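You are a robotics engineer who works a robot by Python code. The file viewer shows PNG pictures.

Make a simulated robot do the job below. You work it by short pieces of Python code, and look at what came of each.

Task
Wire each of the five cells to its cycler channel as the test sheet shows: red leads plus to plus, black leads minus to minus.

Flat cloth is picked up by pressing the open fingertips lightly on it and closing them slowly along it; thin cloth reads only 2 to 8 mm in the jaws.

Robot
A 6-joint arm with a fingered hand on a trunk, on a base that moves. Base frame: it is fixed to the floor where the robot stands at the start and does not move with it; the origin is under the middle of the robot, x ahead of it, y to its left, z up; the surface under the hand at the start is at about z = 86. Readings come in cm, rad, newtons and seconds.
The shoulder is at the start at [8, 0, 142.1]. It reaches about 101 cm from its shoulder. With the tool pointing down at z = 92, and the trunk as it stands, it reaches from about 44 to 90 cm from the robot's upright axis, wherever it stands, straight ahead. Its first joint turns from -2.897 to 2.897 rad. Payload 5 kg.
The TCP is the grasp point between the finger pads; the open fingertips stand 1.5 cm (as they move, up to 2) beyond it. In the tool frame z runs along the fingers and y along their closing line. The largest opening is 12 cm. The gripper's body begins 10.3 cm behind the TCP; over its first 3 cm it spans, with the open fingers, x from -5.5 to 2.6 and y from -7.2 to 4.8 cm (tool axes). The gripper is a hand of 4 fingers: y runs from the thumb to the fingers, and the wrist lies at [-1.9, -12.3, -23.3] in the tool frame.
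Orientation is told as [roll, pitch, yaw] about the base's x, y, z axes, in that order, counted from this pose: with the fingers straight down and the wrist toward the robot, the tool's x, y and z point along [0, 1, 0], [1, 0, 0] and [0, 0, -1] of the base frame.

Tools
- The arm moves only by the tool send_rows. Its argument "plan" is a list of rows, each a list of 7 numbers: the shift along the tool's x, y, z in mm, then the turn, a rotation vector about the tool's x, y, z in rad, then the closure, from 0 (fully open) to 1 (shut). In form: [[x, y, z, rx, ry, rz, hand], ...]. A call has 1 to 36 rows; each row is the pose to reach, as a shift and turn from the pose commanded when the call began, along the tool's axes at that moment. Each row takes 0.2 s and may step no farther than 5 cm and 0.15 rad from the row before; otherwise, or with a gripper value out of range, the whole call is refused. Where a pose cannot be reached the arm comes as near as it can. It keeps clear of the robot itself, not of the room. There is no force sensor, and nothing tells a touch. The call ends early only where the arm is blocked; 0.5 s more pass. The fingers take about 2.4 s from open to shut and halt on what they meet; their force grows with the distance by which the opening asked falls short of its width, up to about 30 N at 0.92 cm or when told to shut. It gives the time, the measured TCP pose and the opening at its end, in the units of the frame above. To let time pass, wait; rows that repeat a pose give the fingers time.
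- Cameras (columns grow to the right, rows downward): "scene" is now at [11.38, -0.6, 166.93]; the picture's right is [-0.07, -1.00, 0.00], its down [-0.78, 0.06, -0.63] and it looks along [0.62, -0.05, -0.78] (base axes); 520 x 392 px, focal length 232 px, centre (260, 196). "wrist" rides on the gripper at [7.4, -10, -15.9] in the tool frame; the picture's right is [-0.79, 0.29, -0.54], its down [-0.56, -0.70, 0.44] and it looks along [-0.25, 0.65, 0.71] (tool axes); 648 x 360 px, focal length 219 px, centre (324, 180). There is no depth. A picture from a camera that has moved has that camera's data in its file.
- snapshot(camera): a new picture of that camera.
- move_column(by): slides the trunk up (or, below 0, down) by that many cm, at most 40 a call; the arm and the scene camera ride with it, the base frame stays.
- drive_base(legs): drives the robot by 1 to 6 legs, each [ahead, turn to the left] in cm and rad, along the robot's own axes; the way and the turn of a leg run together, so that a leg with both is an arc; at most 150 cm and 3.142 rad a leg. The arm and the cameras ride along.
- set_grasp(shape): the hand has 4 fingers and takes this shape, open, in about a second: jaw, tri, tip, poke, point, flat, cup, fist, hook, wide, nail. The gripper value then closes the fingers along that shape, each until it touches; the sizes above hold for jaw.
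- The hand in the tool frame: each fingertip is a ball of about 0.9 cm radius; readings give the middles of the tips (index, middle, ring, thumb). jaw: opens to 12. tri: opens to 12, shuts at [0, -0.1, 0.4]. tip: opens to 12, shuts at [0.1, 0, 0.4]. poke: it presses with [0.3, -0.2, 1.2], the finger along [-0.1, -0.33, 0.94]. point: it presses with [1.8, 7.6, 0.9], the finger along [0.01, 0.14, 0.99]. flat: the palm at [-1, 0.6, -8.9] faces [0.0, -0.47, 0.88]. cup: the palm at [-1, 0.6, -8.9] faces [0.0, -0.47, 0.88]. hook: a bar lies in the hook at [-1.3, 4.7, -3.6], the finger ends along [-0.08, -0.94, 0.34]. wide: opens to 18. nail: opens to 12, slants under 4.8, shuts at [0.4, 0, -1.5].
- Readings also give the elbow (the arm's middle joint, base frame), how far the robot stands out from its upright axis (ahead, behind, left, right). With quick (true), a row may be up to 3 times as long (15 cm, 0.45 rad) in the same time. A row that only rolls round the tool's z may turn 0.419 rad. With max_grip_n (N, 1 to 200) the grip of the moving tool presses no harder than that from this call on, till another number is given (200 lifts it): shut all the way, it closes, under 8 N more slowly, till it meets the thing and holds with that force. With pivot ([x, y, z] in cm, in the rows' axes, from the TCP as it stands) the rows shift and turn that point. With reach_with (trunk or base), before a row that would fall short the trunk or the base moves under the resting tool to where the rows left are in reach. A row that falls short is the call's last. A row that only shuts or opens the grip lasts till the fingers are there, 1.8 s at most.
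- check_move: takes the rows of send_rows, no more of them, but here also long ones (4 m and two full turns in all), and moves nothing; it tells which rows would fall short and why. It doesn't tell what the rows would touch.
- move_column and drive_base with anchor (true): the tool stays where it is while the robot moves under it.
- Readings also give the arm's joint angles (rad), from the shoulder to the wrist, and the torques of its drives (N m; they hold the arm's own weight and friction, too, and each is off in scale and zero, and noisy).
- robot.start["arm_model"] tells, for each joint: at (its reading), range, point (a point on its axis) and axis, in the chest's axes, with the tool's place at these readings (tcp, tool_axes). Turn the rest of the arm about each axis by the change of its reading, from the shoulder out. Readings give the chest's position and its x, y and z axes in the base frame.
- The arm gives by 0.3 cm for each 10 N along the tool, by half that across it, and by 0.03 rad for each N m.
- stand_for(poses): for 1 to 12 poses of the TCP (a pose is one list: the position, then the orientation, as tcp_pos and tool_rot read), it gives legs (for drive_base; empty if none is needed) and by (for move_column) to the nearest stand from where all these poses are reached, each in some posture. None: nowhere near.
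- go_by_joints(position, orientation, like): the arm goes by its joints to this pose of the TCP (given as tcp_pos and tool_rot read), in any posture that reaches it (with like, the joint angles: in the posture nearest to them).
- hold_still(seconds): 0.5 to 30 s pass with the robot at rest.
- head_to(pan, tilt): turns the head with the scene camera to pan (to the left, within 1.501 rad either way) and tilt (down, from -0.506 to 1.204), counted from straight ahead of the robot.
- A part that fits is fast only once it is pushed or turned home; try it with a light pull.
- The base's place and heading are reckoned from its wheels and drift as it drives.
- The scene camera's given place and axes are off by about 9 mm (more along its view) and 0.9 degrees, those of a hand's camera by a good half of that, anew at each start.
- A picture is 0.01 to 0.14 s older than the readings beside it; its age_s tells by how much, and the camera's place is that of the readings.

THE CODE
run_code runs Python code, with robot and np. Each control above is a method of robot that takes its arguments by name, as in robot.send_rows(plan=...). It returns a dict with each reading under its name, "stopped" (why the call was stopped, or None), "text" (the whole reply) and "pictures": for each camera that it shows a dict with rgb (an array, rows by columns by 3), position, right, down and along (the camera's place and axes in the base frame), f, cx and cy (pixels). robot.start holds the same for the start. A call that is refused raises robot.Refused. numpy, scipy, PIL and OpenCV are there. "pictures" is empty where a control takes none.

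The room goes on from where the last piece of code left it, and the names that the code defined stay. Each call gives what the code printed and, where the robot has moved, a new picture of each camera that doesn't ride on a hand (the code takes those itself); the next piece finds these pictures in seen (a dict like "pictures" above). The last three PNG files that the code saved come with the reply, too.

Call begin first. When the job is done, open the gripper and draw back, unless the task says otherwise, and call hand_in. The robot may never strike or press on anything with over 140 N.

Request:
begin()

```text
The code runs in /workdir/runs/start0.
time_s: 0.0
tcp_pos: [65.07, 29.57, 120.48]
tool_rot: [-0.001, 0.0, 0.001]
finger_gap: 11.99
shape: jaw
fingertips: [[0.83, 6.8, 0.42], [-1.32, 6.92, 0.44], [-3.63, 6.89, -0.01], [0.0, -6.92, 0.09]]
joint angles: [-0.55, 0.801, 0.0, 1.805, -0.354, -2.011, 0.298]
joint torques: [-0.56, 21.76, -0.74, 9.0, -0.49, 1.34, -0.09]
elbow: [35.11, 16.66, 116.37]
trunk travel left (down, up): [-70.0, 14.0]
robot x, y, heading: [0.15, 0.19, -0.002]
stands out: [74.3, 29.6, 38.5, 33.8]
chest position: [0.01, -0.02, 142.14]
chest axes: [[1.0, 0.0, -0.0001], [0.0, 1.0, -0.0001], [0.0001, 0.0001, 1.0]]
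head pan, tilt: [-0.073, 0.894]
at 0 s; pictures: scene
```

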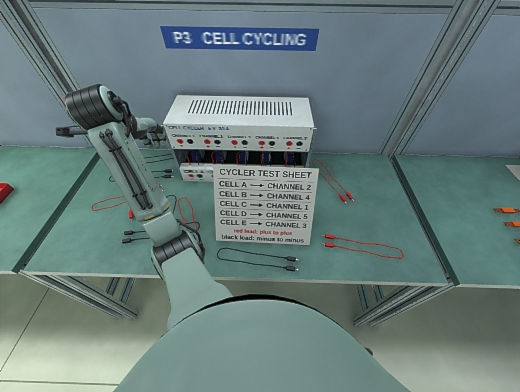

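```python
from PIL import Image
import json
print({k:v for k,v in robot.start.items() if k not in('pictures','text')})
def save(p,name,s=2,box=None):
    im=Image.fromarray(p['rgb'])
    if box: im=im.crop(box)
    im=im.resize((int(im.width*s),int(im.height*s)),Image.LANCZOS); im.save(name)
r=robot.snapshot(camera='scene'); p=r['pictures']['scene']; print({k:v for k,v in p.items() if k!='rgb'})
save(p,'s.png',3)
r=robot.snapshot(camera='wrist'); p=r['pictures']['wrist']; print({k:v for k,v in p.items() if k!='rgb'})
save(p,'w.png',2)
```

```text
{'stopped': None, 'time_s': 0.0, 'tcp_pos': [65.07, 29.57, 120.48], 'tool_rot': [-0.001, 0.0, 0.001], 'finger_gap': 11.99, 'shape': 'jaw', 'fingertips': [[0.83, 6.8, 0.42], [-1.32, 6.92, 0.44], [-3.63, 6.89, -0.01], [0.0, -6.92, 0.09]], 'joint angles': [-0.55, 0.801, 0.0, 1.805, -0.354, -2.011, 0.298], 'joint torques': [-0.56, 21.76, -0.74, 9.0, -0.49, 1.34, -0.09], 'elbow': [35.11, 16.66, 116.37], 'trunk travel left (down, up)': [-70.0, 14.0], 'robot x, y, heading': [0.15, 0.19, -0.002], 'stands out': [74.3, 29.6, 38.5, 33.8], 'chest position': [0.01, -0.02, 142.14], 'chest axes': [[1.0, 0.0, -0.0001], [0.0, 1.0, -0.0001], [0.0001, 0.0001, 1.0]], 'head pan, tilt': [-0.073, 0.894], 'arm_model': {'at': [-0.54995, 0.80146, 0.0, 1.80502, -0.35465, -2.0101, 0.29897], 'range': [[-2.86234, 2.86234], [-1.15192, 2.16421], [0.0, 0.0], [0.03491, 2.56563], [-2.86234, 2.86234], [-2.00713, 2.00713], [-3.00197, 3.00197]], 'point': [[7.98, -0.02, 10.51], [7.99, -0.02, 0.01], [15.47, 4.57, -8.49], [35.22, 16.68, -25.53], [42.78, 21.32, -18.15], [52.83, 27.47, 1.74], [57.04, 27.48, -3.85]], 'axis': [[0.0001, 0.0001, -1.0], [0.5226, -0.8526, 0.0], [0.0, 0.0, 0.0], [0.5226, -0.8526, 0.0], [0.4347, 0.2664, 0.8603], [0.2353, -0.9557, 0.177], [0.6019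, 0.0003, -0.7986]], 'slides': [False, False, False, False, False, False, False], 'tcp': [65.13, 29.43, -21.56], 'tool_axes': [[-0.0001, 1.0, 0.0003], [1.0, 0.0001, 0.0001], [0.0001, 0.0003, -1.0]]}}
{'position': array([ 11.38,  -0.6 , 166.93]), 'right': array([-7.370e-02, -9.973e-01,  1.000e-04]), 'down': array([-0.7777,  0.0574, -0.626 ]), 'along': array([ 0.6243, -0.0462, -0.7798]), 'f': 231.8, 'cx': 260.0, 'cy': 196.0, 'age_s': 0.036}
{'position': array([ 54.95,  36.76, 136.53]), 'right': array([ 0.2879, -0.7897,  0.5418]), 'down': array([-0.6997, -0.5597, -0.4441]), 'along': array([ 0.6539, -0.2512, -0.7136]), 'f': 218.9, 'cx': 324.0, 'cy': 180.0, 'age_s': 0.028}
at 0 s; pictures: s.png, w.png
```

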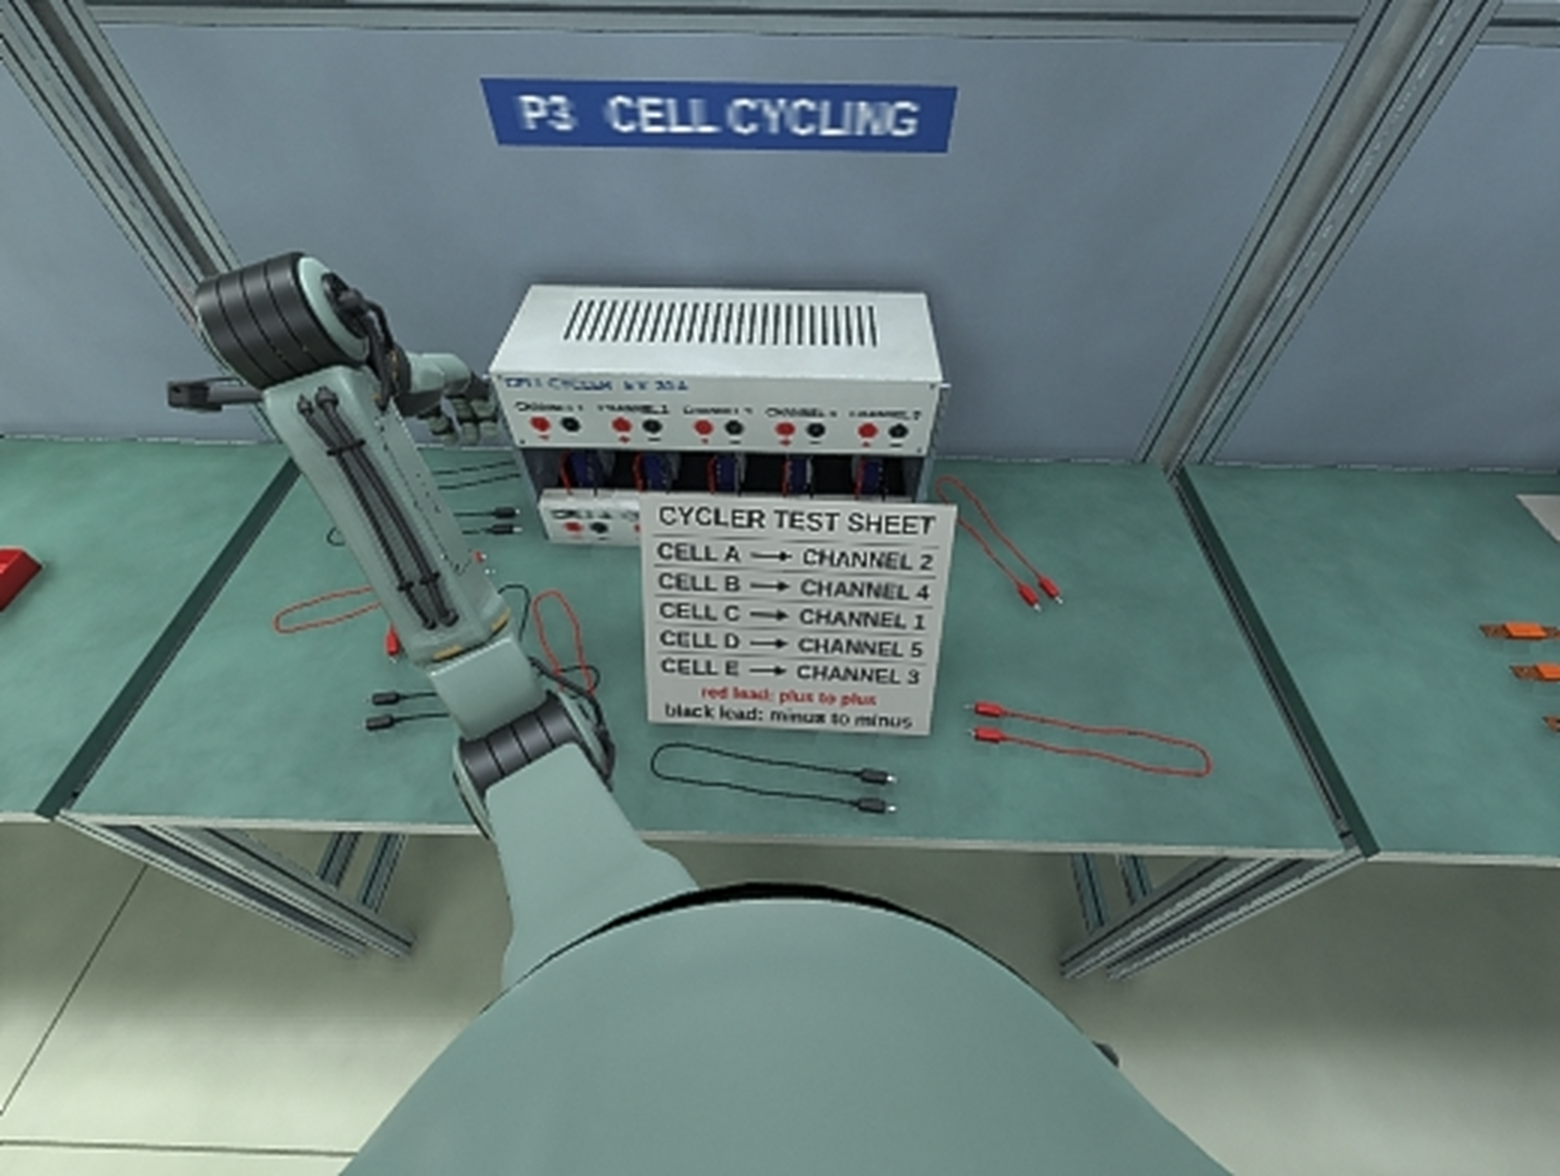

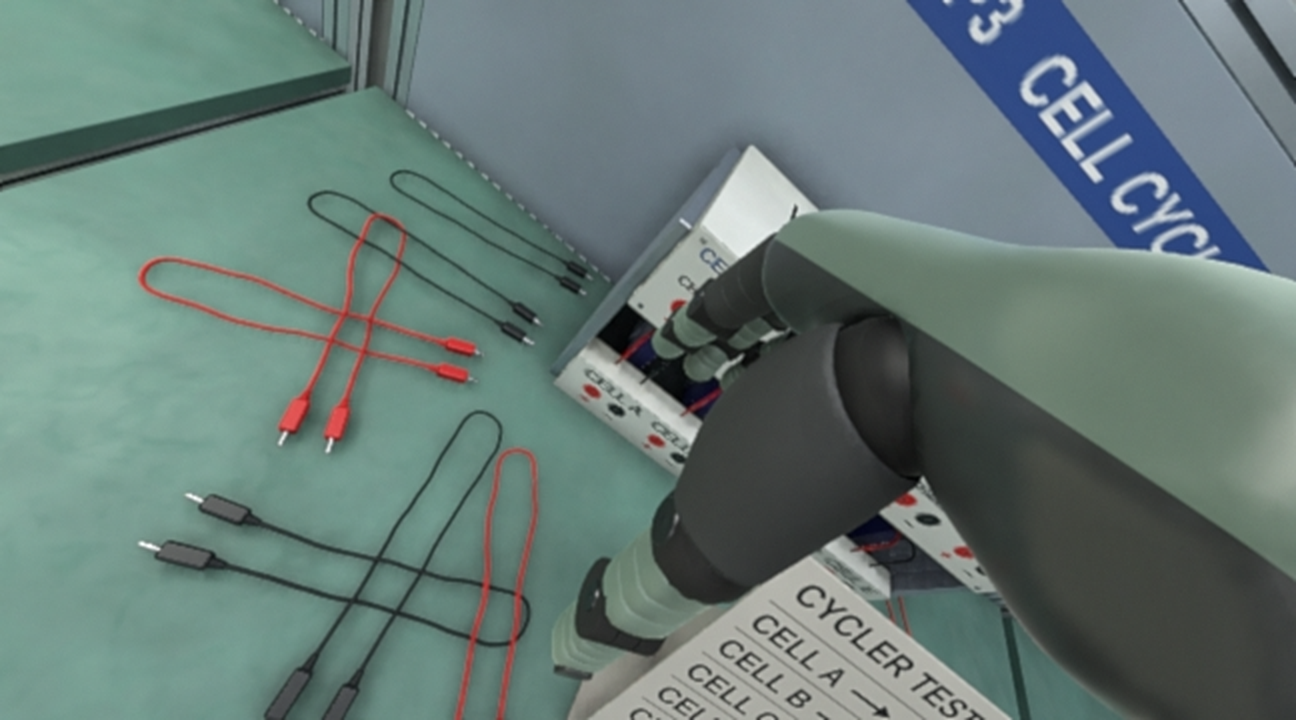

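```python
import cv2
from scipy.spatial.transform import Rotation as Rot
R0=np.array([[0,1,0],[1,0,0],[0,0,-1.]]).T
def rpy2R(r): return Rot.from_euler('xyz',r).as_matrix()@R0
def R2rpy(R): return Rot.from_matrix(R@R0.T).as_euler('xyz')
def ray(p,u,v):
    d=p['along']+p['right']*(u-p['cx'])/p['f']+p['down']*(v-p['cy'])/p['f']; return d/np.linalg.norm(d)
def onz(p,u,v,z=86):
    d=ray(p,u,v); return p['position']+d*(z-p['position'][2])/d[2]
def proj(p,X):
    d=np.array(X,float)-p['position']; w=d@p['along']; return np.array([p['cx']+p['f']*(d@p['right'])/w,p['cy']+p['f']*(d@p['down'])/w])
def snap(c='wrist'):
    r=robot.snapshot(camera=c); p=r['pictures'][c]; p['r']={k:v for k,v in r.items() if k not in('pictures',)}; return p
np.set_printoptions(precision=2,suppress=True,linewidth=160)
S0=snap('scene'); W0=snap('wrist')
for n,(u,v) in dict(shBL=(648,720),shBR=(930,735),cyBL=(548,545),edgeL=(60,818),edgeR=(1360,855),backL=(300,460),backR=(1180,462),pl1=(877,777),pl2=(877,805),loop=(652,765),r1=(985,710),r2=(985,735),loopr=(1208,760),r3=(1047,588),r4=(1028,596)).items():
    print(n,onz(S0,u/3,v/3))
print(S0['r'])
```

```text
shBL [55.57 13.27 86.  ]
shBR [ 50.78 -22.71  86.  ]
cyBL [87.49 30.3  86.  ]
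edgeL [47.74 81.84 86.  ]
edgeR [ 32.34 -68.51  86.  ]
backL [111.02  76.31  86.  ]
backR [ 99.17 -77.15  86.  ]
pl1 [ 45.68 -15.06  86.  ]
pl2 [ 42.2  -14.49  86.  ]
loop [49.29 12.5  86.  ]
r1 [ 53.79 -30.63  86.  ]
r2 [ 50.26 -29.71  86.  ]
loopr [ 44.86 -56.52  86.  ]
r3 [ 73.24 -45.14  86.  ]
r4 [ 71.96 -41.86  86.  ]
{'stopped': None, 'text': 'taken', 'taken': ''}
at 0 s; pictures: none, as the robot has not moved
```

```python
AM=robot.start['arm_model']
Q0=np.array(AM['at']); PT=np.array(AM['point']); AX=np.array(AM['axis']); RNG=np.array(AM['range'])
TCP0=np.array(AM['tcp']); RT0=np.array(AM['tool_axes']).T
u_,_,vt_=np.linalg.svd(RT0); RT0=u_@vt_
JI=[0,1,3,4,5,6]
def fk(q,full=False):
    R=np.eye(3); t=np.zeros(3); pts=[];axs=[];Ts=[]
    for i in JI:
        a=AX[i]/np.linalg.norm(AX[i]); pts.append(R@PT[i]+t); axs.append(R@a)
        Ri=Rot.from_rotvec(a*(q[i]-Q0[i])).as_matrix(); ti=PT[i]-Ri@PT[i]
        t=R@ti+t; R=R@Ri; Ts.append((R,t))
    if full: return R@TCP0+t,R@RT0,np.array(pts),np.array(axs),Ts
    return R@TCP0+t,R@RT0
ST=dict(robot.start)
def upd(r):
    global ST
    if 'tcp_pos' in r: ST={k:v for k,v in r.items() if k!='pictures'}
    return r
def cur(): return np.array(ST['tcp_pos']),rpy2R(ST['tool_rot'])
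def chest(): return np.array(ST['chest position']),np.array(ST['chest axes']).T
def ik(P,R,q0,ch=None,it=60):
    c,C=ch if ch is not None else chest()
    Pc=C.T@(np.array(P)-c); Rc=C.T@R; q=np.array(q0,float).copy()
    for k in range(it):
        p,Rr,pts,axs,_=fk(q,True)
        e=np.r_[(Pc-p)/30,Rot.from_matrix(Rc@Rr.T).as_rotvec()]
        if np.linalg.norm(e)<1e-4: break
        J=np.array([np.r_[np.cross(a,p-o)/30,a] for a,o in zip(axs,pts)]).T
        dq=J.T@np.linalg.solve(J@J.T+1e-3*np.eye(6),e); m=np.abs(dq).max()
        if m>0.4: dq*=0.4/m
        q[JI]+=dq; q=np.clip(q,RNG[:,0],RNG[:,1])
    return q,np.linalg.norm(e)
def show(r=None):
    s=ST
    print('t',s['time_s'],'tcp',s['tcp_pos'],'rot',s['tool_rot'],'gap',s['finger_gap'],'q',s['joint angles'],'elbow',s['elbow'],'stop',s['stopped'])
def rows_to(P,R,hand,step=3.0,ang=0.12,frm=None):
    p0,Rr=frm if frm else cur()
    d=Rr.T@(np.array(P,float)-p0); rv=Rot.from_matrix(Rr.T@R).as_rotvec()
    n=int(max(1,np.ceil(np.linalg.norm(d)/step),np.ceil(np.linalg.norm(rv)/ang)))
    return [list(map(float,np.r_[d*10*k/n,rv*k/n,hand])) for k in range(1,n+1)]
r=upd(robot.hold_still(seconds=0.5)); print(r['text'])
for q in [np.zeros(7)]:
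    o=fk(q,True); print(o[0],o[1],o[2],o[3])
print(robot.check_move(plan=rows_to([55,45,120],rpy2R([0,-0.5,0]),0))['text'])
print([m for m in dir(robot) if not m.startswith('_')])
```

```text
time_s: 0.5
tcp_pos: [65.06, 29.57, 120.47]
tool_rot: [-0.001, 0.0, 0.001]
finger_gap: 11.99
shape: jaw
fingertips: [[0.83, 6.8, 0.42], [-1.32, 6.92, 0.44], [-3.63, 6.89, -0.01], [0.0, -6.92, 0.09]]
joint angles: [-0.55, 0.801, 0.0, 1.805, -0.354, -2.011, 0.298]
joint torques: [-0.82, 20.81, -1.27, 8.83, -0.26, 1.4, -0.05]
elbow: [35.11, 16.66, 116.37]
trunk travel left (down, up): [-70.0, 14.0]
robot x, y, heading: [0.15, 0.19, -0.002]
stands out: [74.3, 29.6, 38.5, 33.8]
chest position: [0.01, -0.02, 142.14]
chest axes: [[1.0, 0.0, -0.0001], [0.0, 1.0, -0.0001], [0.0001, 0.0001, 1.0]]
head pan, tilt: [-0.073, 0.894]
[   3.8     1.94 -100.71] [[ 0.   0.8 -0.6]
 [ 1.  -0.   0. ]
 [-0.  -0.6 -0.8]] [[  7.98  -0.02  10.51]
 [  7.99  -0.02   0.01]
 [ 11.86  -0.01 -40.7 ]
 [  7.99  -0.01 -51.58]
 [  8.    -0.02 -74.69]
 [  8.    -0.01 -81.69]] [[ 0.  0. -1.]
 [-0. -1. -0.]
 [-0. -1. -0.]
 [ 0.  0. -1.]
 [-0. -1.  0.]
 [ 0. -0. -1.]]
every row is in reach
fingertips at the last pose, as now bent (base frame): [[61.3, 45.7, 123.0], [61.4, 43.5, 122.9], [61.1, 41.3, 123.4], [49.1, 44.9, 116.6]]
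['Refused', 'start']
at 1 s; pictures: scene
```

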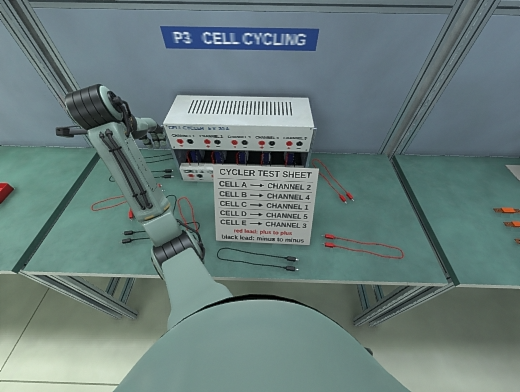

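```python
def tri(obs):
    A=np.zeros((3,3));b=np.zeros(3)
    for p,u,v in obs:
        d=ray(p,u,v); M=np.eye(3)-np.outer(d,d); A+=M; b+=M@p['position']
    X=np.linalg.solve(A,b)
    return X,[np.round(proj(p,X)-[u,v],1) for p,u,v in obs]
print('sheetTL',tri([(S0,640/3,492/3),(W0,815/2,553/2)]))
print('cyc top back L',tri([(S0,531/3,286/3),(W0,750/2,146/2)]))
print('cyc top front L',tri([(S0,491/3,373/3),(W0,692/2,228/2)]))
print('ch1+',tri([(S0,540/3,424/3),(W0,678/2,305/2)]))
print('A+',tri([(S0,573/3,526/3),(W0,592/2,392/2)]))
print('A-',tri([(S0,599/3,527/3),(W0,617/2,410/2)]))
print('plug',tri([(S0,505/3,513/3),(W0,526/2,312/2)]))
print('plug',tri([(S0,386/3,698/3),(W0,226/2,509/2)]))
print('plug',tri([(S0,380/3,723/3),(W0,186/2,554/2)]))
```

```text
sheetTL (array([ 69.59,  10.71, 113.32]), [array([ 0.1, -1. ]), array([-1.7,  1.6])])
cyc top back L (array([110.27,  28.14, 116.7 ]), [array([-0.7, -1.3]), array([-1. ,  2.4])])
cyc top front L (array([ 90.38,  30.3 , 115.46]), [array([-0.2, -0.6]), array([-0.7,  1. ])])
ch1+ (array([ 89.61,  26.03, 107.92]), [array([-0. , -0.7]), array([-0.9,  1. ])])
A+ (array([87.73, 25.68, 89.52]), [array([-0.1,  0.3]), array([ 0.4, -0.3])])
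A- (array([87.29, 21.62, 89.62]), [array([-0., -0.]), array([-0.,  0.])])
plug (array([95.92, 38.65, 85.2 ]), [array([-0. ,  0.1]), array([ 0.1, -0.1])])
plug (array([60.15, 47.57, 87.55]), [array([-1.5,  0.7]), array([ 4.7, -0.4])])
plug (array([56.57, 47.35, 87.51]), [array([-1.5,  0.7]), array([ 5.1, -0.6])])
at 1 s; pictures: none, as the robot has not moved
```

```python
def send(plan,**k):
    r=upd(robot.send_rows(plan=plan,**k))
    if r['stopped']: print('STOPPED:',r['stopped'])
    return r
def grip(h,n=1,**k): return send([[0,0,0,0,0,0,h]]*n,**k)
ims=[]
for sh in ['tip','nail','tri']:
    upd(robot.set_grasp(shape=sh)); row=[]
    print(sh,ST['finger_gap'],ST['fingertips'])
    for h in [0.7,1.0]:
        grip(h,2); print(h,ST['finger_gap'],ST['fingertips'],ST['time_s']); row.append(snap()['rgb'])
    ims.append(np.hstack(row))
Image.fromarray(np.vstack(ims)).save('a.png')
```

```text
tip 11.32 [[-0.03, 6.84, 0.26], [-0.96, -0.46, -5.4], [-3.27, -0.87, -6.0], [-0.01, -7.03, 0.21]]
0.7 3.43 [[-0.06, 2.61, 0.54], [-1.2, -0.43, -5.59], [-3.28, -0.81, -6.49], [0.04, -2.87, 0.38]] 4.1
1.0 0.0 [[0.29, 0.45, 0.56], [-1.02, -0.47, -5.98], [-3.21, -0.77, -7.05], [-0.13, -0.7, 0.29]] 6.0
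nail 11.2 [[0.06, 6.34, 0.52], [-1.13, -0.4, -5.53], [-3.28, -0.83, -6.58], [0.0, -6.48, 0.45]]
0.7 3.61 [[0.32, 2.77, -1.55], [-1.16, -0.38, -5.51], [-3.3, -0.78, -6.48], [0.32, -2.82, -1.54]] 10.1
1.0 0.0 [[0.53, 0.37, -1.51], [-1.09, -0.52, -5.96], [-3.26, -0.81, -6.8], [0.32, -0.9, -1.67]] 12.4
tri 11.35 [[1.01, 6.71, 0.59], [-1.18, 6.51, 0.43], [-3.31, -0.77, -6.58], [0.01, -6.7, 0.36]]
0.7 3.63 [[1.14, 2.65, 0.53], [-1.06, 2.71, 0.37], [-3.28, -0.8, -6.43], [0.08, -2.92, 0.36]] 16.1
1.0 0.0 [[0.79, 0.34, 0.57], [-0.92, 0.43, 0.35], [-3.39, -0.77, -6.84], [0.03, -0.46, 0.18]] 18.4
at 18 s; pictures: scene, a.png
```

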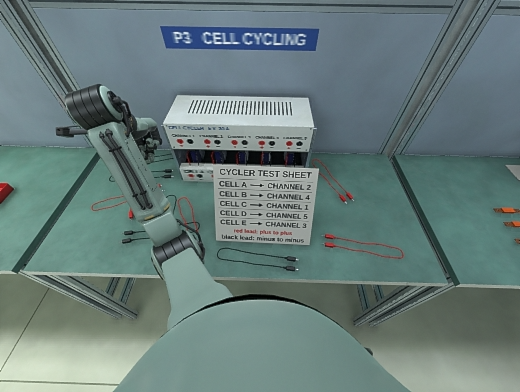

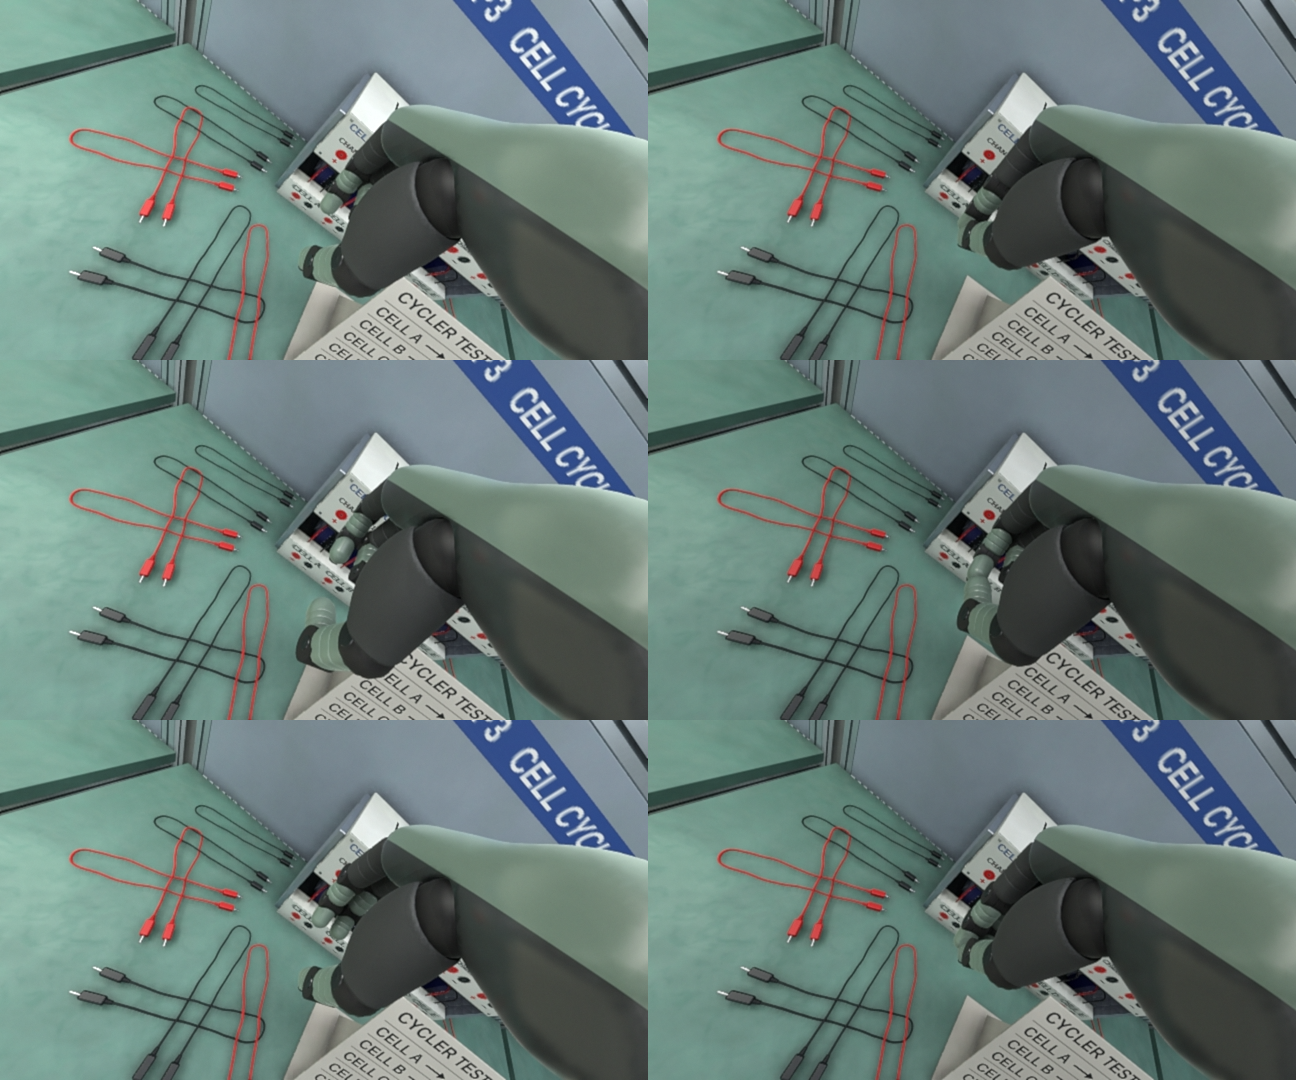

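```python
P_,R_=np.array(robot.start['tcp_pos']),rpy2R(robot.start['tool_rot'])
CAMP=R_.T@(W0['position']-P_); CAMR=R_.T@np.array([W0['right'],W0['down'],W0['along']]).T
print(CAMP,CAMR)
HAND=1.0
def move(P,R=None,hand=None,step=3.0,ang=0.12,check=True,**k):
    global HAND
    if R is None: R=cur()[1]
    if hand is not None: HAND=hand
    rows=rows_to(P,R,HAND,step,ang)
    if len(rows)>36:
        p0,Rr=cur(); rv=Rot.from_matrix(Rr.T@R).as_rotvec()
        r=move((p0+np.array(P))/2,Rr@Rot.from_rotvec(rv/2).as_matrix(),hand,step,ang,check,**k)
        if r is None or r['stopped']: return r
        return move(P,R,hand,step,ang,check,**k)
    if check:
        t=robot.check_move(plan=rows)['text']
        if not t.startswith('every row is in reach'):
            print('CHECK:',t); return None
    return send(rows,**k)
upd(robot.set_grasp(shape='nail')); grip(1.0,2)
R=rpy2R([0,-0.35,-1.2])
print(ik([66,38,116],R,ST['joint angles']))
move([66,38,116],R); show()
W1=snap(); save(W1,'w.png',2)
```

```text
[  7.18 -10.11 -16.06] [[-0.79 -0.56 -0.25]
 [ 0.29 -0.7   0.65]
 [-0.54  0.44  0.71]]
(array([-0.85,  1.26,  0.  ,  0.43, -0.99, -2.01,  1.73]), np.float64(0.03777692555987022))
CHECK: would fall short: row 9, 10, 11 (row 9: joint 5 at its end (1 is at the shoulder); short by 0.8 cm and 0.105 rad; the last pose is in reach with the trunk moved by 5.0 cm; with reach_with the robot looks for a place from which the rows are in reach)
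fingertips at the last pose, as now bent (base frame): [[66.6, 38.1, 117.6], [64.1, 39.6, 121.2], [61.9, 39.5, 122.0], [65.8, 39.3, 117.3]]
t 24.1 tcp [65.07, 29.57, 120.48] rot [-0.001, 0.0, 0.001] gap 0.01 q [-0.55, 0.801, 0.0, 1.805, -0.354, -2.011, 0.298] elbow [35.11, 16.66, 116.37] stop None
at 24 s; pictures: scene, w.png
```

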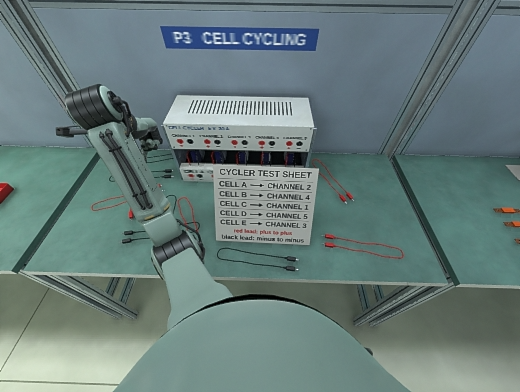

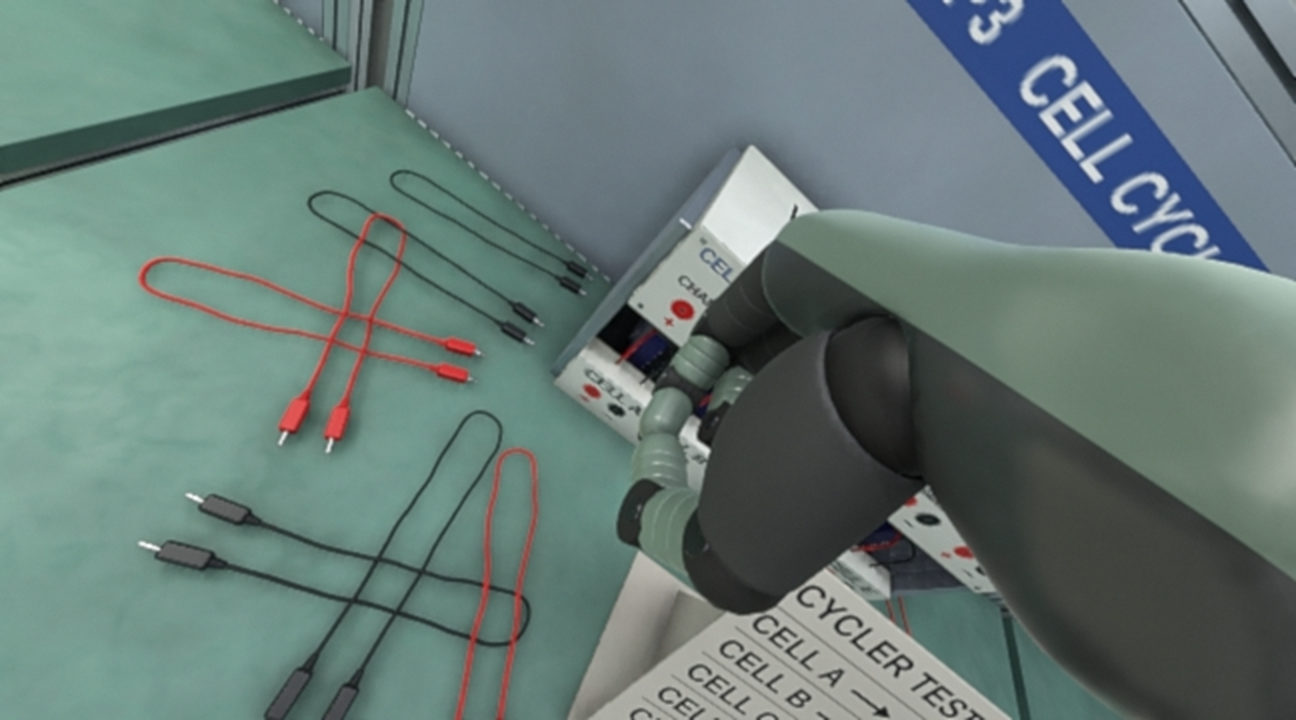

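```python
upd(robot.move_column(by=12)); show()
R=rpy2R([0,-0.35,-1.0])
move([66,38,118],R); show()
W1=snap(); save(W1,'w.png',2)
```

```text
t 26.2 tcp [65.24, 29.54, 132.39] rot [-0.001, 0.0, 0.001] gap 0.01 q [-0.55, 0.801, 0.0, 1.805, -0.354, -2.009, 0.298] elbow [34.98, 16.79, 128.67] stop None
t 28.8 tcp [65.99, 37.84, 118.25] rot [-0.001, -0.351, -1.002] gap 0.01 q [-0.862, 0.988, 0.0, 0.724, -1.012, -1.894, 1.609] elbow [31.83, 27.58, 134.95] stop None
at 29 s; pictures: scene, w.png
```

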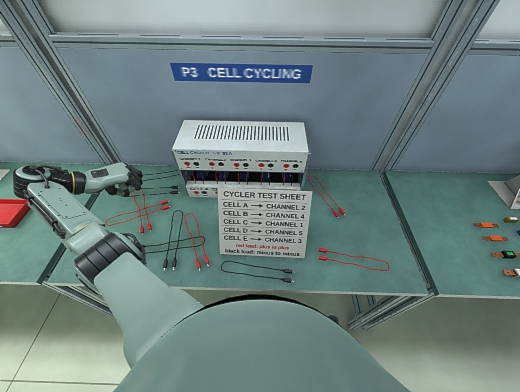

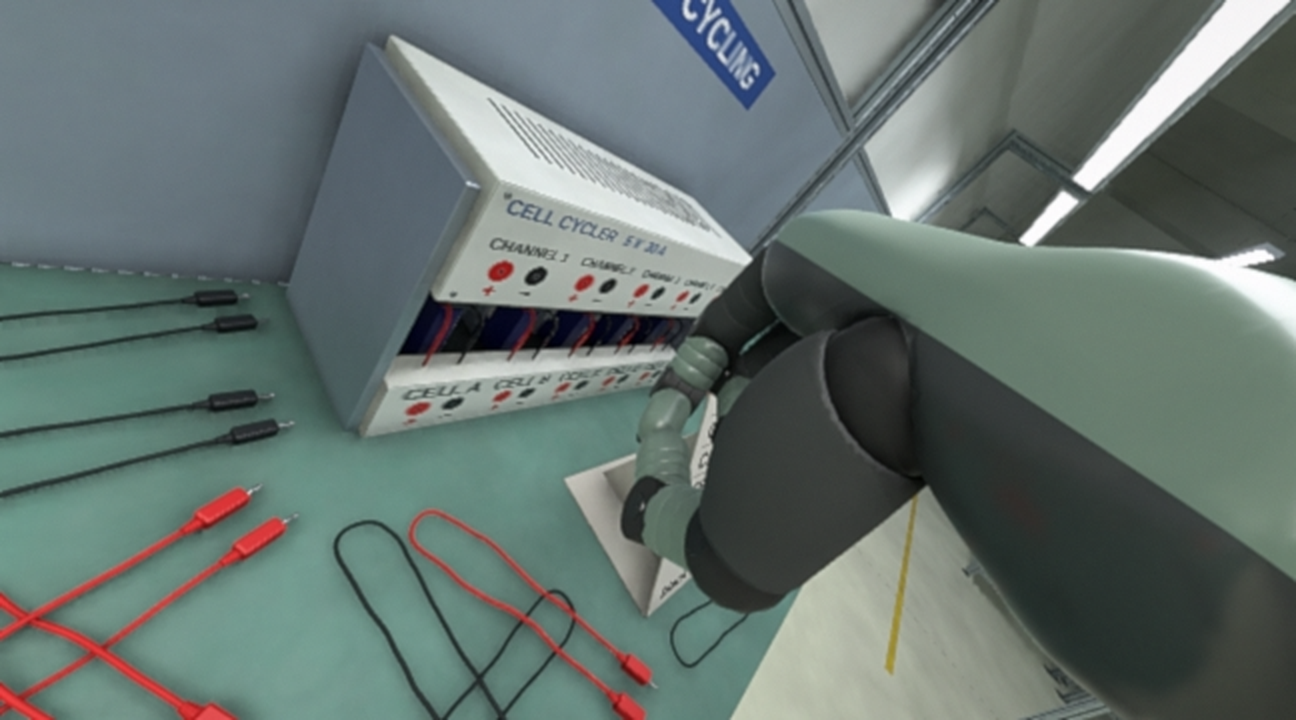

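```python
S1=seen['scene']; save(S1,'s.png',3)
R=rpy2R([0,-0.1,-1.75])
move([70,30,114],R); show()
W2=snap(); save(W2,'w.png',2)
```

```text
CHECK: would fall short: row 3, 4, 5, 6, 7 (row 3: the arm is stretched; short by 0.7 cm and 0.052 rad; no clear posture reaches the last pose from here; it does with the tool turned by [0.297, -0.436, 0.035] rad about the base axes; with reach_with the robot looks for a place from which the rows are in reach)
fingertips at the last pose, as now bent (base frame): [[70.5, 29.7, 115.4], [69.0, 31.1, 120.7], [66.9, 31.9, 121.5], [70.3, 31.0, 115.6]]
t 28.8 tcp [65.99, 37.84, 118.25] rot [-0.001, -0.351, -1.002] gap 0.01 q [-0.862, 0.988, 0.0, 0.724, -1.012, -1.894, 1.609] elbow [31.83, 27.58, 134.95] stop None
at 29 s; pictures: scene, s.png, w.png
```

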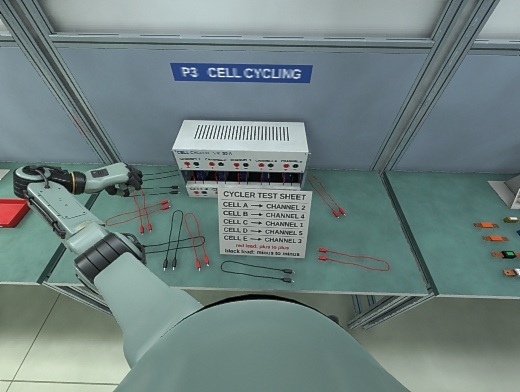

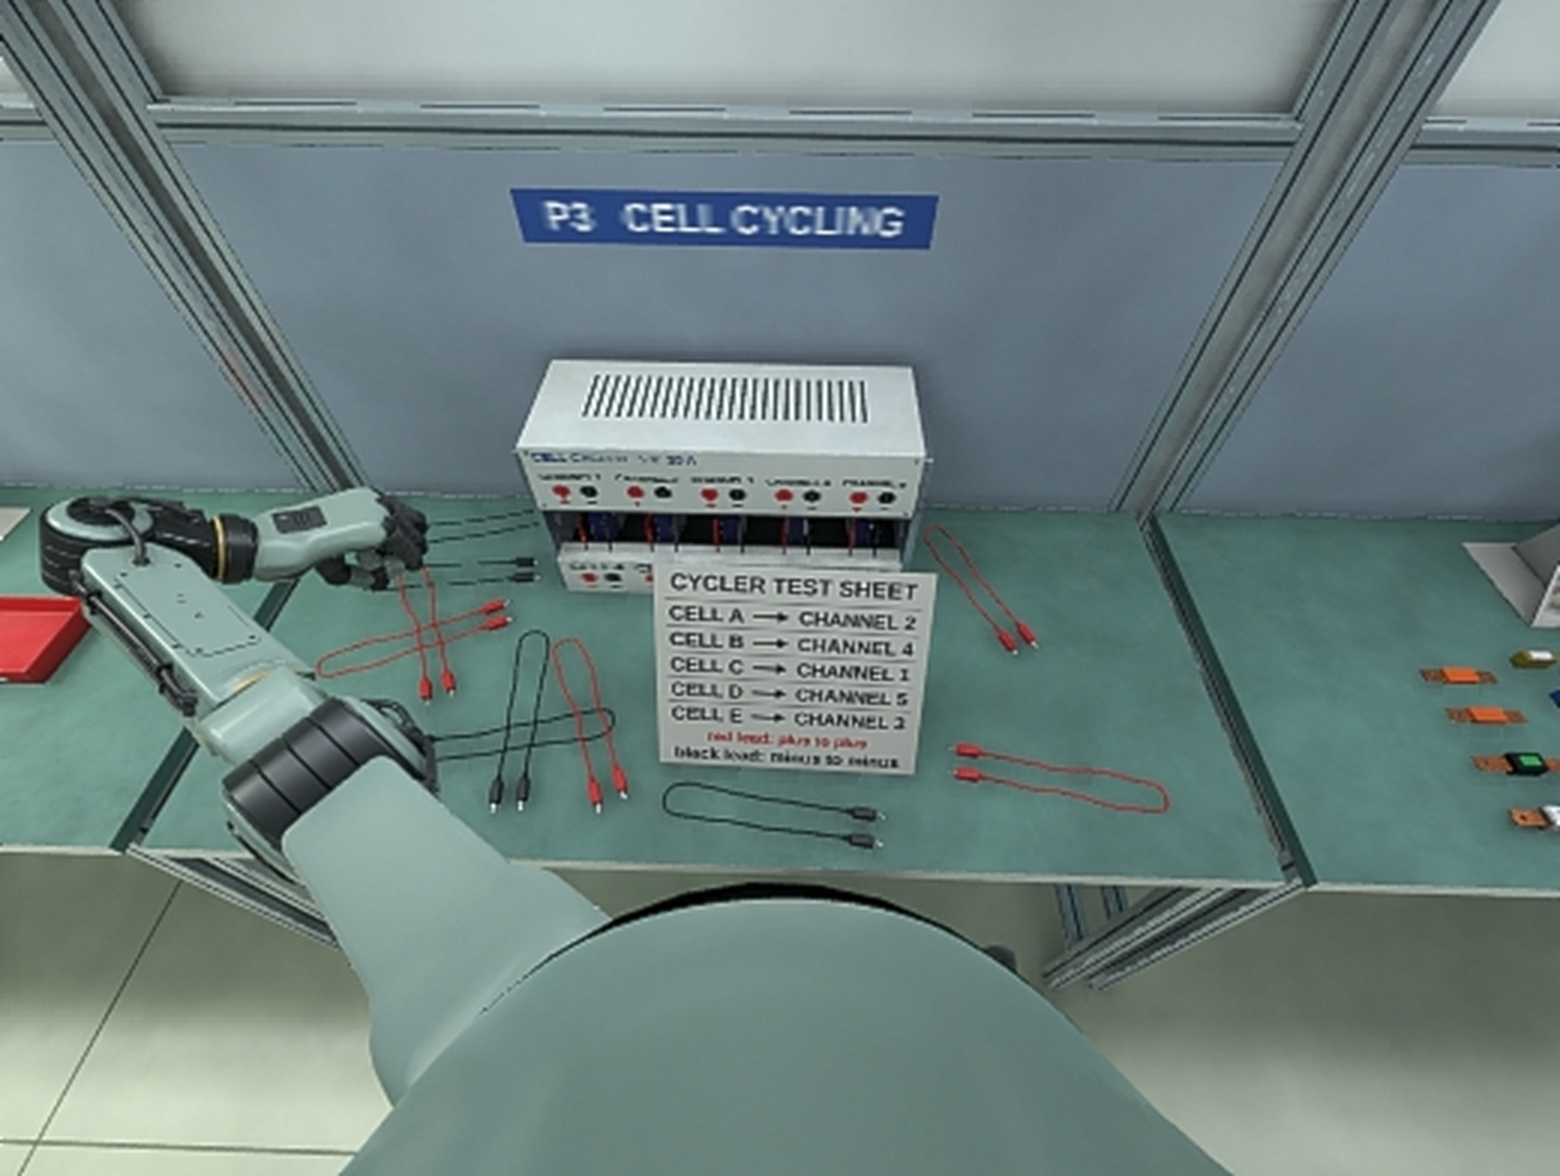

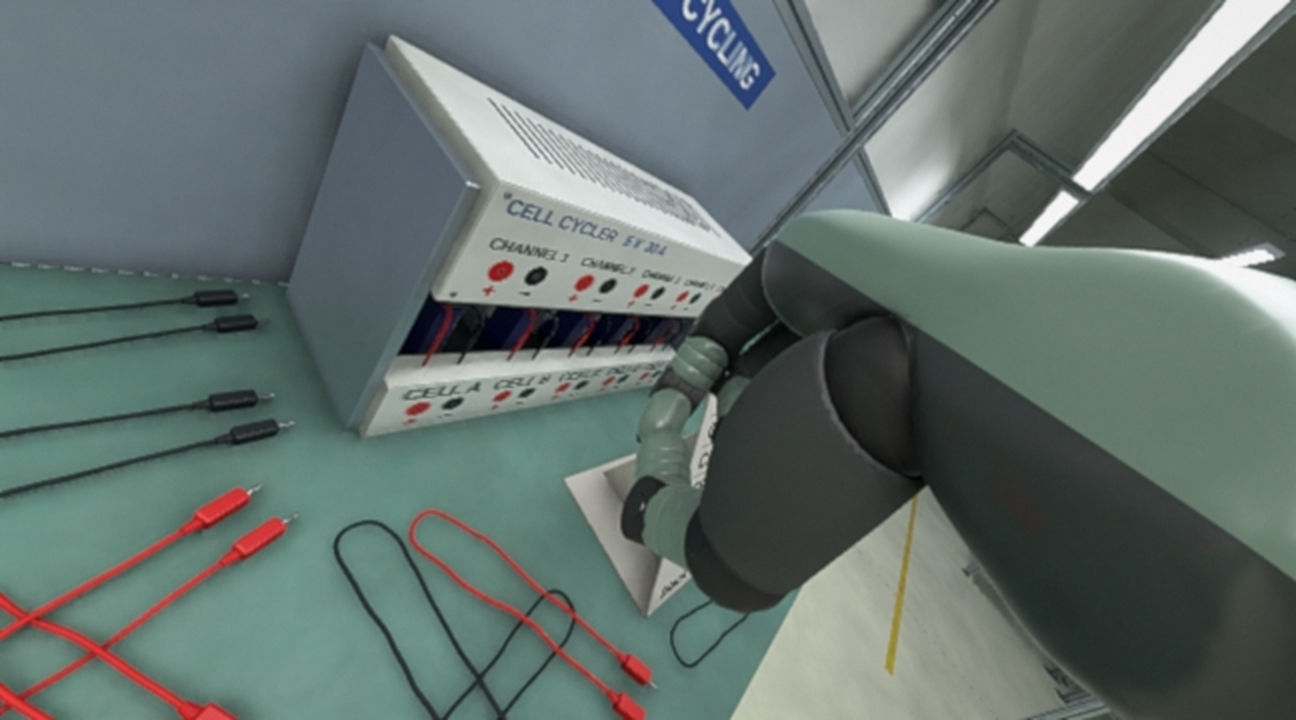

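```python
def look_pose(C,T,pix=(190,200),q0=None,pref=None):
    C=np.array(C,float);T=np.array(T,float); d=(T-C)/np.linalg.norm(T-C)
    dt=CAMR@np.array([(pix[0]-324)/218.9,(pix[1]-180)/218.9,1]); dt/=np.linalg.norm(dt)
    Rc=cur()[1]; a=Rc@dt; ax=np.cross(a,d); 
    Rb=Rot.from_rotvec(ax/np.linalg.norm(ax)*np.arccos(np.clip(a@d,-1,1))).as_matrix()@Rc
    out=[]
    for th in np.arange(-1.6,1.61,0.2):
        R=Rot.from_rotvec(d*th).as_matrix()@Rb; P=C-R@CAMP
        q,e=ik(P,R,q0 if q0 is not None else ST['joint angles'])
        if e<1e-3: out.append((th,P,R,q))
    return out
for C in ([62,45,122],[66,38,125]):
  for th,P,R,q in look_pose(C,[66,8,95]): print(C,round(th,1),P,R2rpy(R),q)
```

```text
[62, 45, 122] -1.2 [ 67.18  25.47 120.11] [-1.11  0.11 -0.26] [-0.72  1.1   0.    0.43 -1.1  -1.84  0.38]
[62, 45, 122] -1.0 [ 65.13  25.01 120.44] [-1.04 -0.04 -0.37] [-0.74  1.    0.    0.62 -1.17 -1.94  0.46]
[66, 38, 125] -1.4 [ 72.1   19.62 118.96] [-1.01  0.39 -0.13] [-0.57  1.09  0.    0.54 -0.9  -1.74  0.06]
[66, 38, 125] -1.2 [ 70.25  18.88 119.69] [-0.98  0.25 -0.26] [-0.58  1.    0.    0.72 -0.97 -1.84  0.16]
[66, 38, 125] -1.0 [ 68.22  18.42 120.15] [-0.94  0.11 -0.4 ] [-0.59  0.94  0.    0.84 -1.04 -1.93  0.28]
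at 29 s; pictures: none, as the robot has not moved
```

```python
move([69,25,120],rpy2R([-1.05,0.25,-0.2])); show()
W2=snap(); save(W2,'w.png',2)
```

```text
t 31.6 tcp [69.05, 25.13, 119.91] rot [-1.043, 0.255, -0.194] gap 0.01 q [-0.681, 1.126, 0.0, 0.443, -0.984, -1.792, 0.257] elbow [37.65, 24.1, 139.97] stop None
at 32 s; pictures: scene, w.png
```

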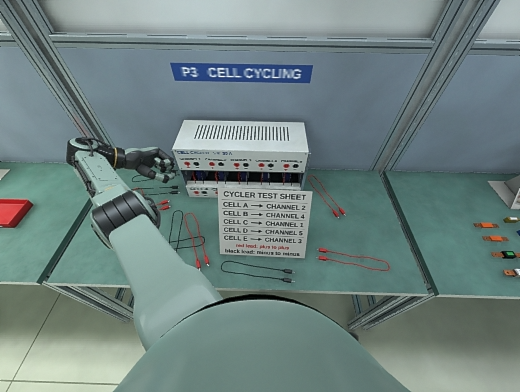

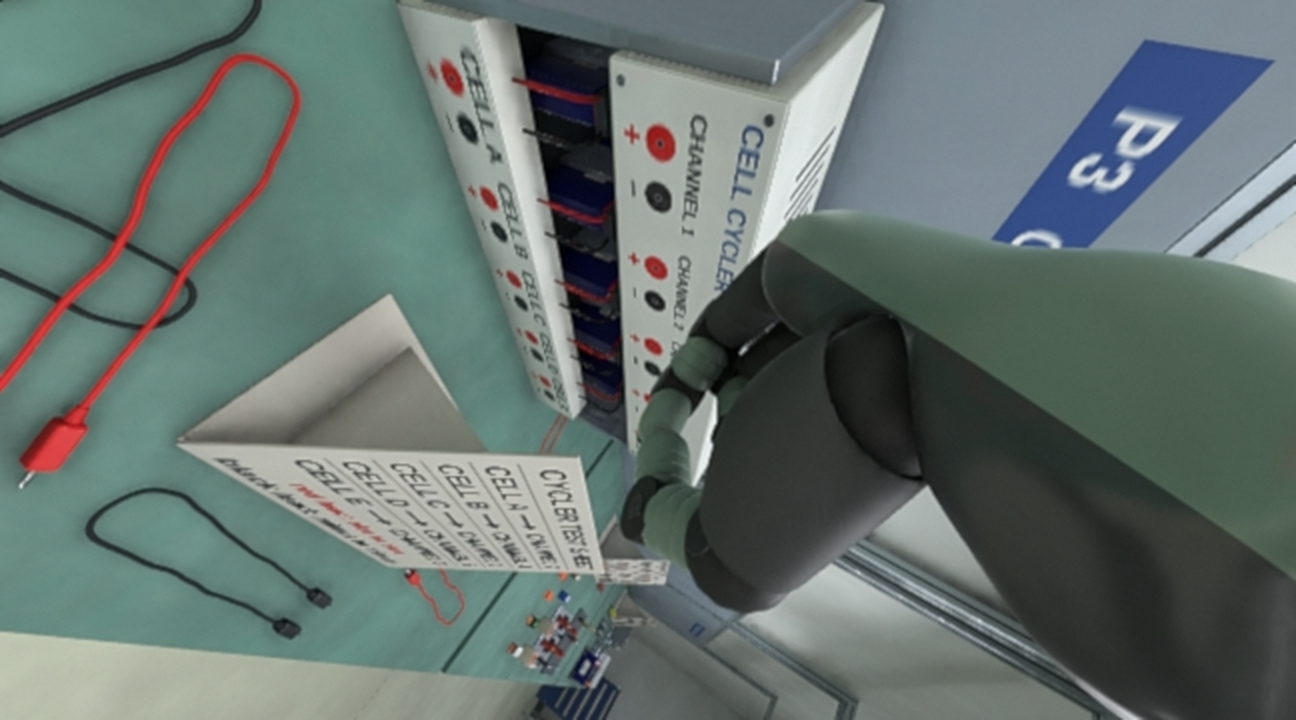

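```python
print('sheetTL',tri([(S0,640/3,492/3),(W0,815/2,553/2),(W2,580/2,458/2),(S1,654/3,561/3)]))
print('sheetTR',tri([(S0,956/3,504/3),(W2,604/2,574/2),(S1,937/3,573/3)]))
print('sheetBL',tri([(S0,648/3,720/3),(W1,648/2,615/2),(W2,178/2,440/2),(S1,661/3,761/3)]))
print('sheetBR',tri([(S0,930/3,735/3),(W2,388/2,566/2),(S1,915/3,774/3)]))
print('footL',tri([(W1,565/2,478/2),(W2,390/2,295/2)]))
print('ch1+',tri([(S0,540/3,424/3),(W1,501/2,271/2),(W2,660/2,143/2)]))
print('ch1-',tri([(S0,570/3,425/3),(W1,537/2,276/2),(W2,658/2,197/2)]))
print('ch2+',tri([(S0,622/3,425/3),(W1,584/2,284/2),(W2,656/2,268/2)]))
print('ch3+',tri([(S0,704/3,427/3),(W1,640/2,291/2),(W2,652/2,346/2)]))
print('A+',tri([(S0,573/3,526/3),(W0,592/2,392/2),(W1,417/2,409/2),(W2,452/2,78/2)]))
print('A-',tri([(S0,599/3,527/3),(W0,617/2,410/2),(W1,454/2,404/2),(W2,467/2,130/2)]))
print('B+',tri([(W0,656/2,441/2),(W1,501/2,397/2),(W2,489/2,199/2)]))
print('E+',tri([(W1,645/2,377/2),(W2,545/2,384/2)]))
print('plug',tri([(W1,222/2,509/2),(W0,461/2,347/2),(S1,494/3,606/3)]))
print('plug',tri([(W1,636/2,668/2),(W2,55/2,445/2),(S1,620/3,780/3)]))
```

```text
sheetTL (array([ 69.88,  10.78, 112.82]), [array([ 0.2, -0.5]), array([-4.6, -0.1]), array([1.5, 2. ]), array([ 0.4, -0.3])])
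sheetTR (array([ 65.13, -24.07, 112.99]), [array([ 0.1, -0.4]), array([-0.6,  0.2]), array([-0. , -0.2])])
sheetBL (array([54.87, 13.3 , 86.59]), [array([-0.4,  0.9]), array([-1.2, -1.5]), array([3.8, 1.3]), array([-0.6,  0.6])])
sheetBR (array([ 50.28, -22.39,  86.94]), [array([-0.1,  0.1]), array([ 0.5, -0.2]), array([0. , 0.2])])
footL (array([73.76, 11.32, 86.35]), [array([-0. ,  0.3]), array([ 0.4, -0.1])])
ch1+ (array([ 88.44,  25.69, 108.82]), [array([-0.2, -0.7]), array([-1.,  1.]), array([-0.5,  1.6])])
ch1- (array([ 87.83,  21.65, 108.96]), [array([-0.2, -0.9]), array([-1. ,  1.1]), array([-0.5,  1.3])])
ch2+ (array([ 87.07,  14.73, 109.03]), [array([-0.1, -0.6]), array([-0.3,  0.4]), array([-0.8,  0.5])])
ch3+ (array([ 85.85,   3.92, 109.13]), [array([-0. , -0.8]), array([-0. ,  0.9]), array([-0.4, -0. ])])
A+ (array([88.15, 25.8 , 88.85]), [array([0.1, 0.6]), array([-0.5, -0.7]), array([ 0.3, -0.5]), array([1., 1.])])
A- (array([87.52, 21.7 , 89.15]), [array([0.1, 0.3]), array([-0.9, -0.2]), array([-0.1, -0.4]), array([1.2, 1. ])])
B+ (array([87.4 , 14.13, 88.23]), [array([-0.3,  0.2]), array([-0.1, -0.3]), array([0. , 0.2])])
E+ (array([ 83.12, -17.93,  89.69]), [array([ 0.5, -0.3]), array([-0.5, -0.4])])
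plug (array([85.43, 42.39, 85.31]), [array([ 0.6, -2. ]), array([ 0.4, -0.4]), array([-0.3,  0.8])])
plug (array([52.22, 18.9 , 86.74]), [array([-0.3, -1. ]), array([ 4. , -0.2]), array([-0.7,  1. ])])
at 32 s; pictures: none, as the robot has not moved
```

```python
for C in ([45,50,120],[40,55,115],[35,55,125]):
  for pix in [(150,180),(200,250)]:
    for th,P,R,q in look_pose(C,[20,5,70],pix): print(C,pix,round(th,1),P,R2rpy(R),q)
```

```text
[45, 50, 120] (150, 180) -0.8 [ 51.03  34.22 108.76] [-0.86  1.04  0.32] [-0.85  0.97  0.    0.52 -0.5  -1.95 -0.22]
[45, 50, 120] (200, 250) -1.2 [ 47.25  39.47 102.8 ] [0.06 1.02 1.17] [-0.81  1.04  0.    0.31 -0.08 -1.72 -0.3 ]
[45, 50, 120] (200, 250) -1.0 [ 47.76  37.96 103.91] [-0.21  1.01  0.79] [-0.81  0.9   0.    0.64 -0.17 -1.89 -0.17]
[45, 50, 120] (200, 250) -0.8 [ 47.92  36.48 105.16] [-0.45  0.95  0.46] [-0.81  0.83  0.    0.82 -0.27 -1.99 -0.04]
[40, 55, 115] (200, 250) -0.8 [ 44.26  40.36 101.61] [-0.62  0.96  0.38] [-0.93  0.99  0.    0.34 -0.31 -1.76  0.1 ]
[40, 55, 115] (200, 250) -0.6 [ 44.1   39.1  103.09] [-0.77  0.84  0.14] [-0.94  0.86  0.    0.64 -0.4  -1.94  0.21]
[35, 55, 125] (150, 180) -1.6 [ 43.24  47.47 108.06] [0.06 1.05 1.8 ] [-1.05  1.09  0.    0.34 -0.24 -1.76 -0.72]
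[35, 55, 125] (150, 180) -1.4 [ 44.15  45.56 109.55] [-0.22  1.1   1.42] [-1.04  1.    0.    0.56 -0.34 -1.89 -0.6 ]
[35, 55, 125] (150, 180) -1.2 [ 44.57  43.62 111.2 ] [-0.52  1.09  1.01] [-1.04  0.94  0.    0.7  -0.43 -1.99 -0.49]
[35, 55, 125] (200, 250) -1.6 [ 38.06  47.58 106.37] [0.35 0.93 1.82] [-1.01  1.    0.    0.5   0.02 -1.87 -0.55]
[35, 55, 125] (200, 250) -1.4 [ 39.3   46.32 107.17] [0.13 0.98 1.49] [-1.    0.92  0.    0.7  -0.06 -1.96 -0.41]
at 32 s; pictures: none, as the robot has not moved
```

```python
r=move([58,33,116],rpy2R([-0.7,0.6,0.2])); show()
W3=snap()
r=move([47.5,38.5,104],rpy2R([-0.15,0.98,0.9])); show()
W4=snap(); Image.fromarray(np.vstack([W3['rgb'],W4['rgb']])).resize((1296,1440),Image.LANCZOS).save('w.png')
```

```text
t 33.2 tcp [58.06, 33.01, 115.79] rot [-0.712, 0.595, 0.193] gap 0.01 q [-0.773, 0.864, 0.0, 1.052, -0.618, -2.011, -0.089] elbow [31.97, 23.32, 130.46] stop None
CHECK: would fall short: row 1 (row 1: joint 5 at its end (1 is at the shoulder); short by 0.9 cm and 0.035 rad; another posture of the arm reaches the last pose; with reach_with the robot looks for a place from which the rows are in reach)
fingertips at the last pose, as now bent (base frame): [[47.6, 40.1, 104.6], [50.9, 42.9, 108.2], [53.0, 42.2, 109.0], [47.6, 39.6, 105.7]]
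t 33.2 tcp [58.06, 33.01, 115.79] rot [-0.712, 0.595, 0.193] gap 0.01 q [-0.773, 0.864, 0.0, 1.052, -0.618, -2.011, -0.089] elbow [31.97, 23.32, 130.46] stop None
at 33 s; pictures: scene, w.png
```

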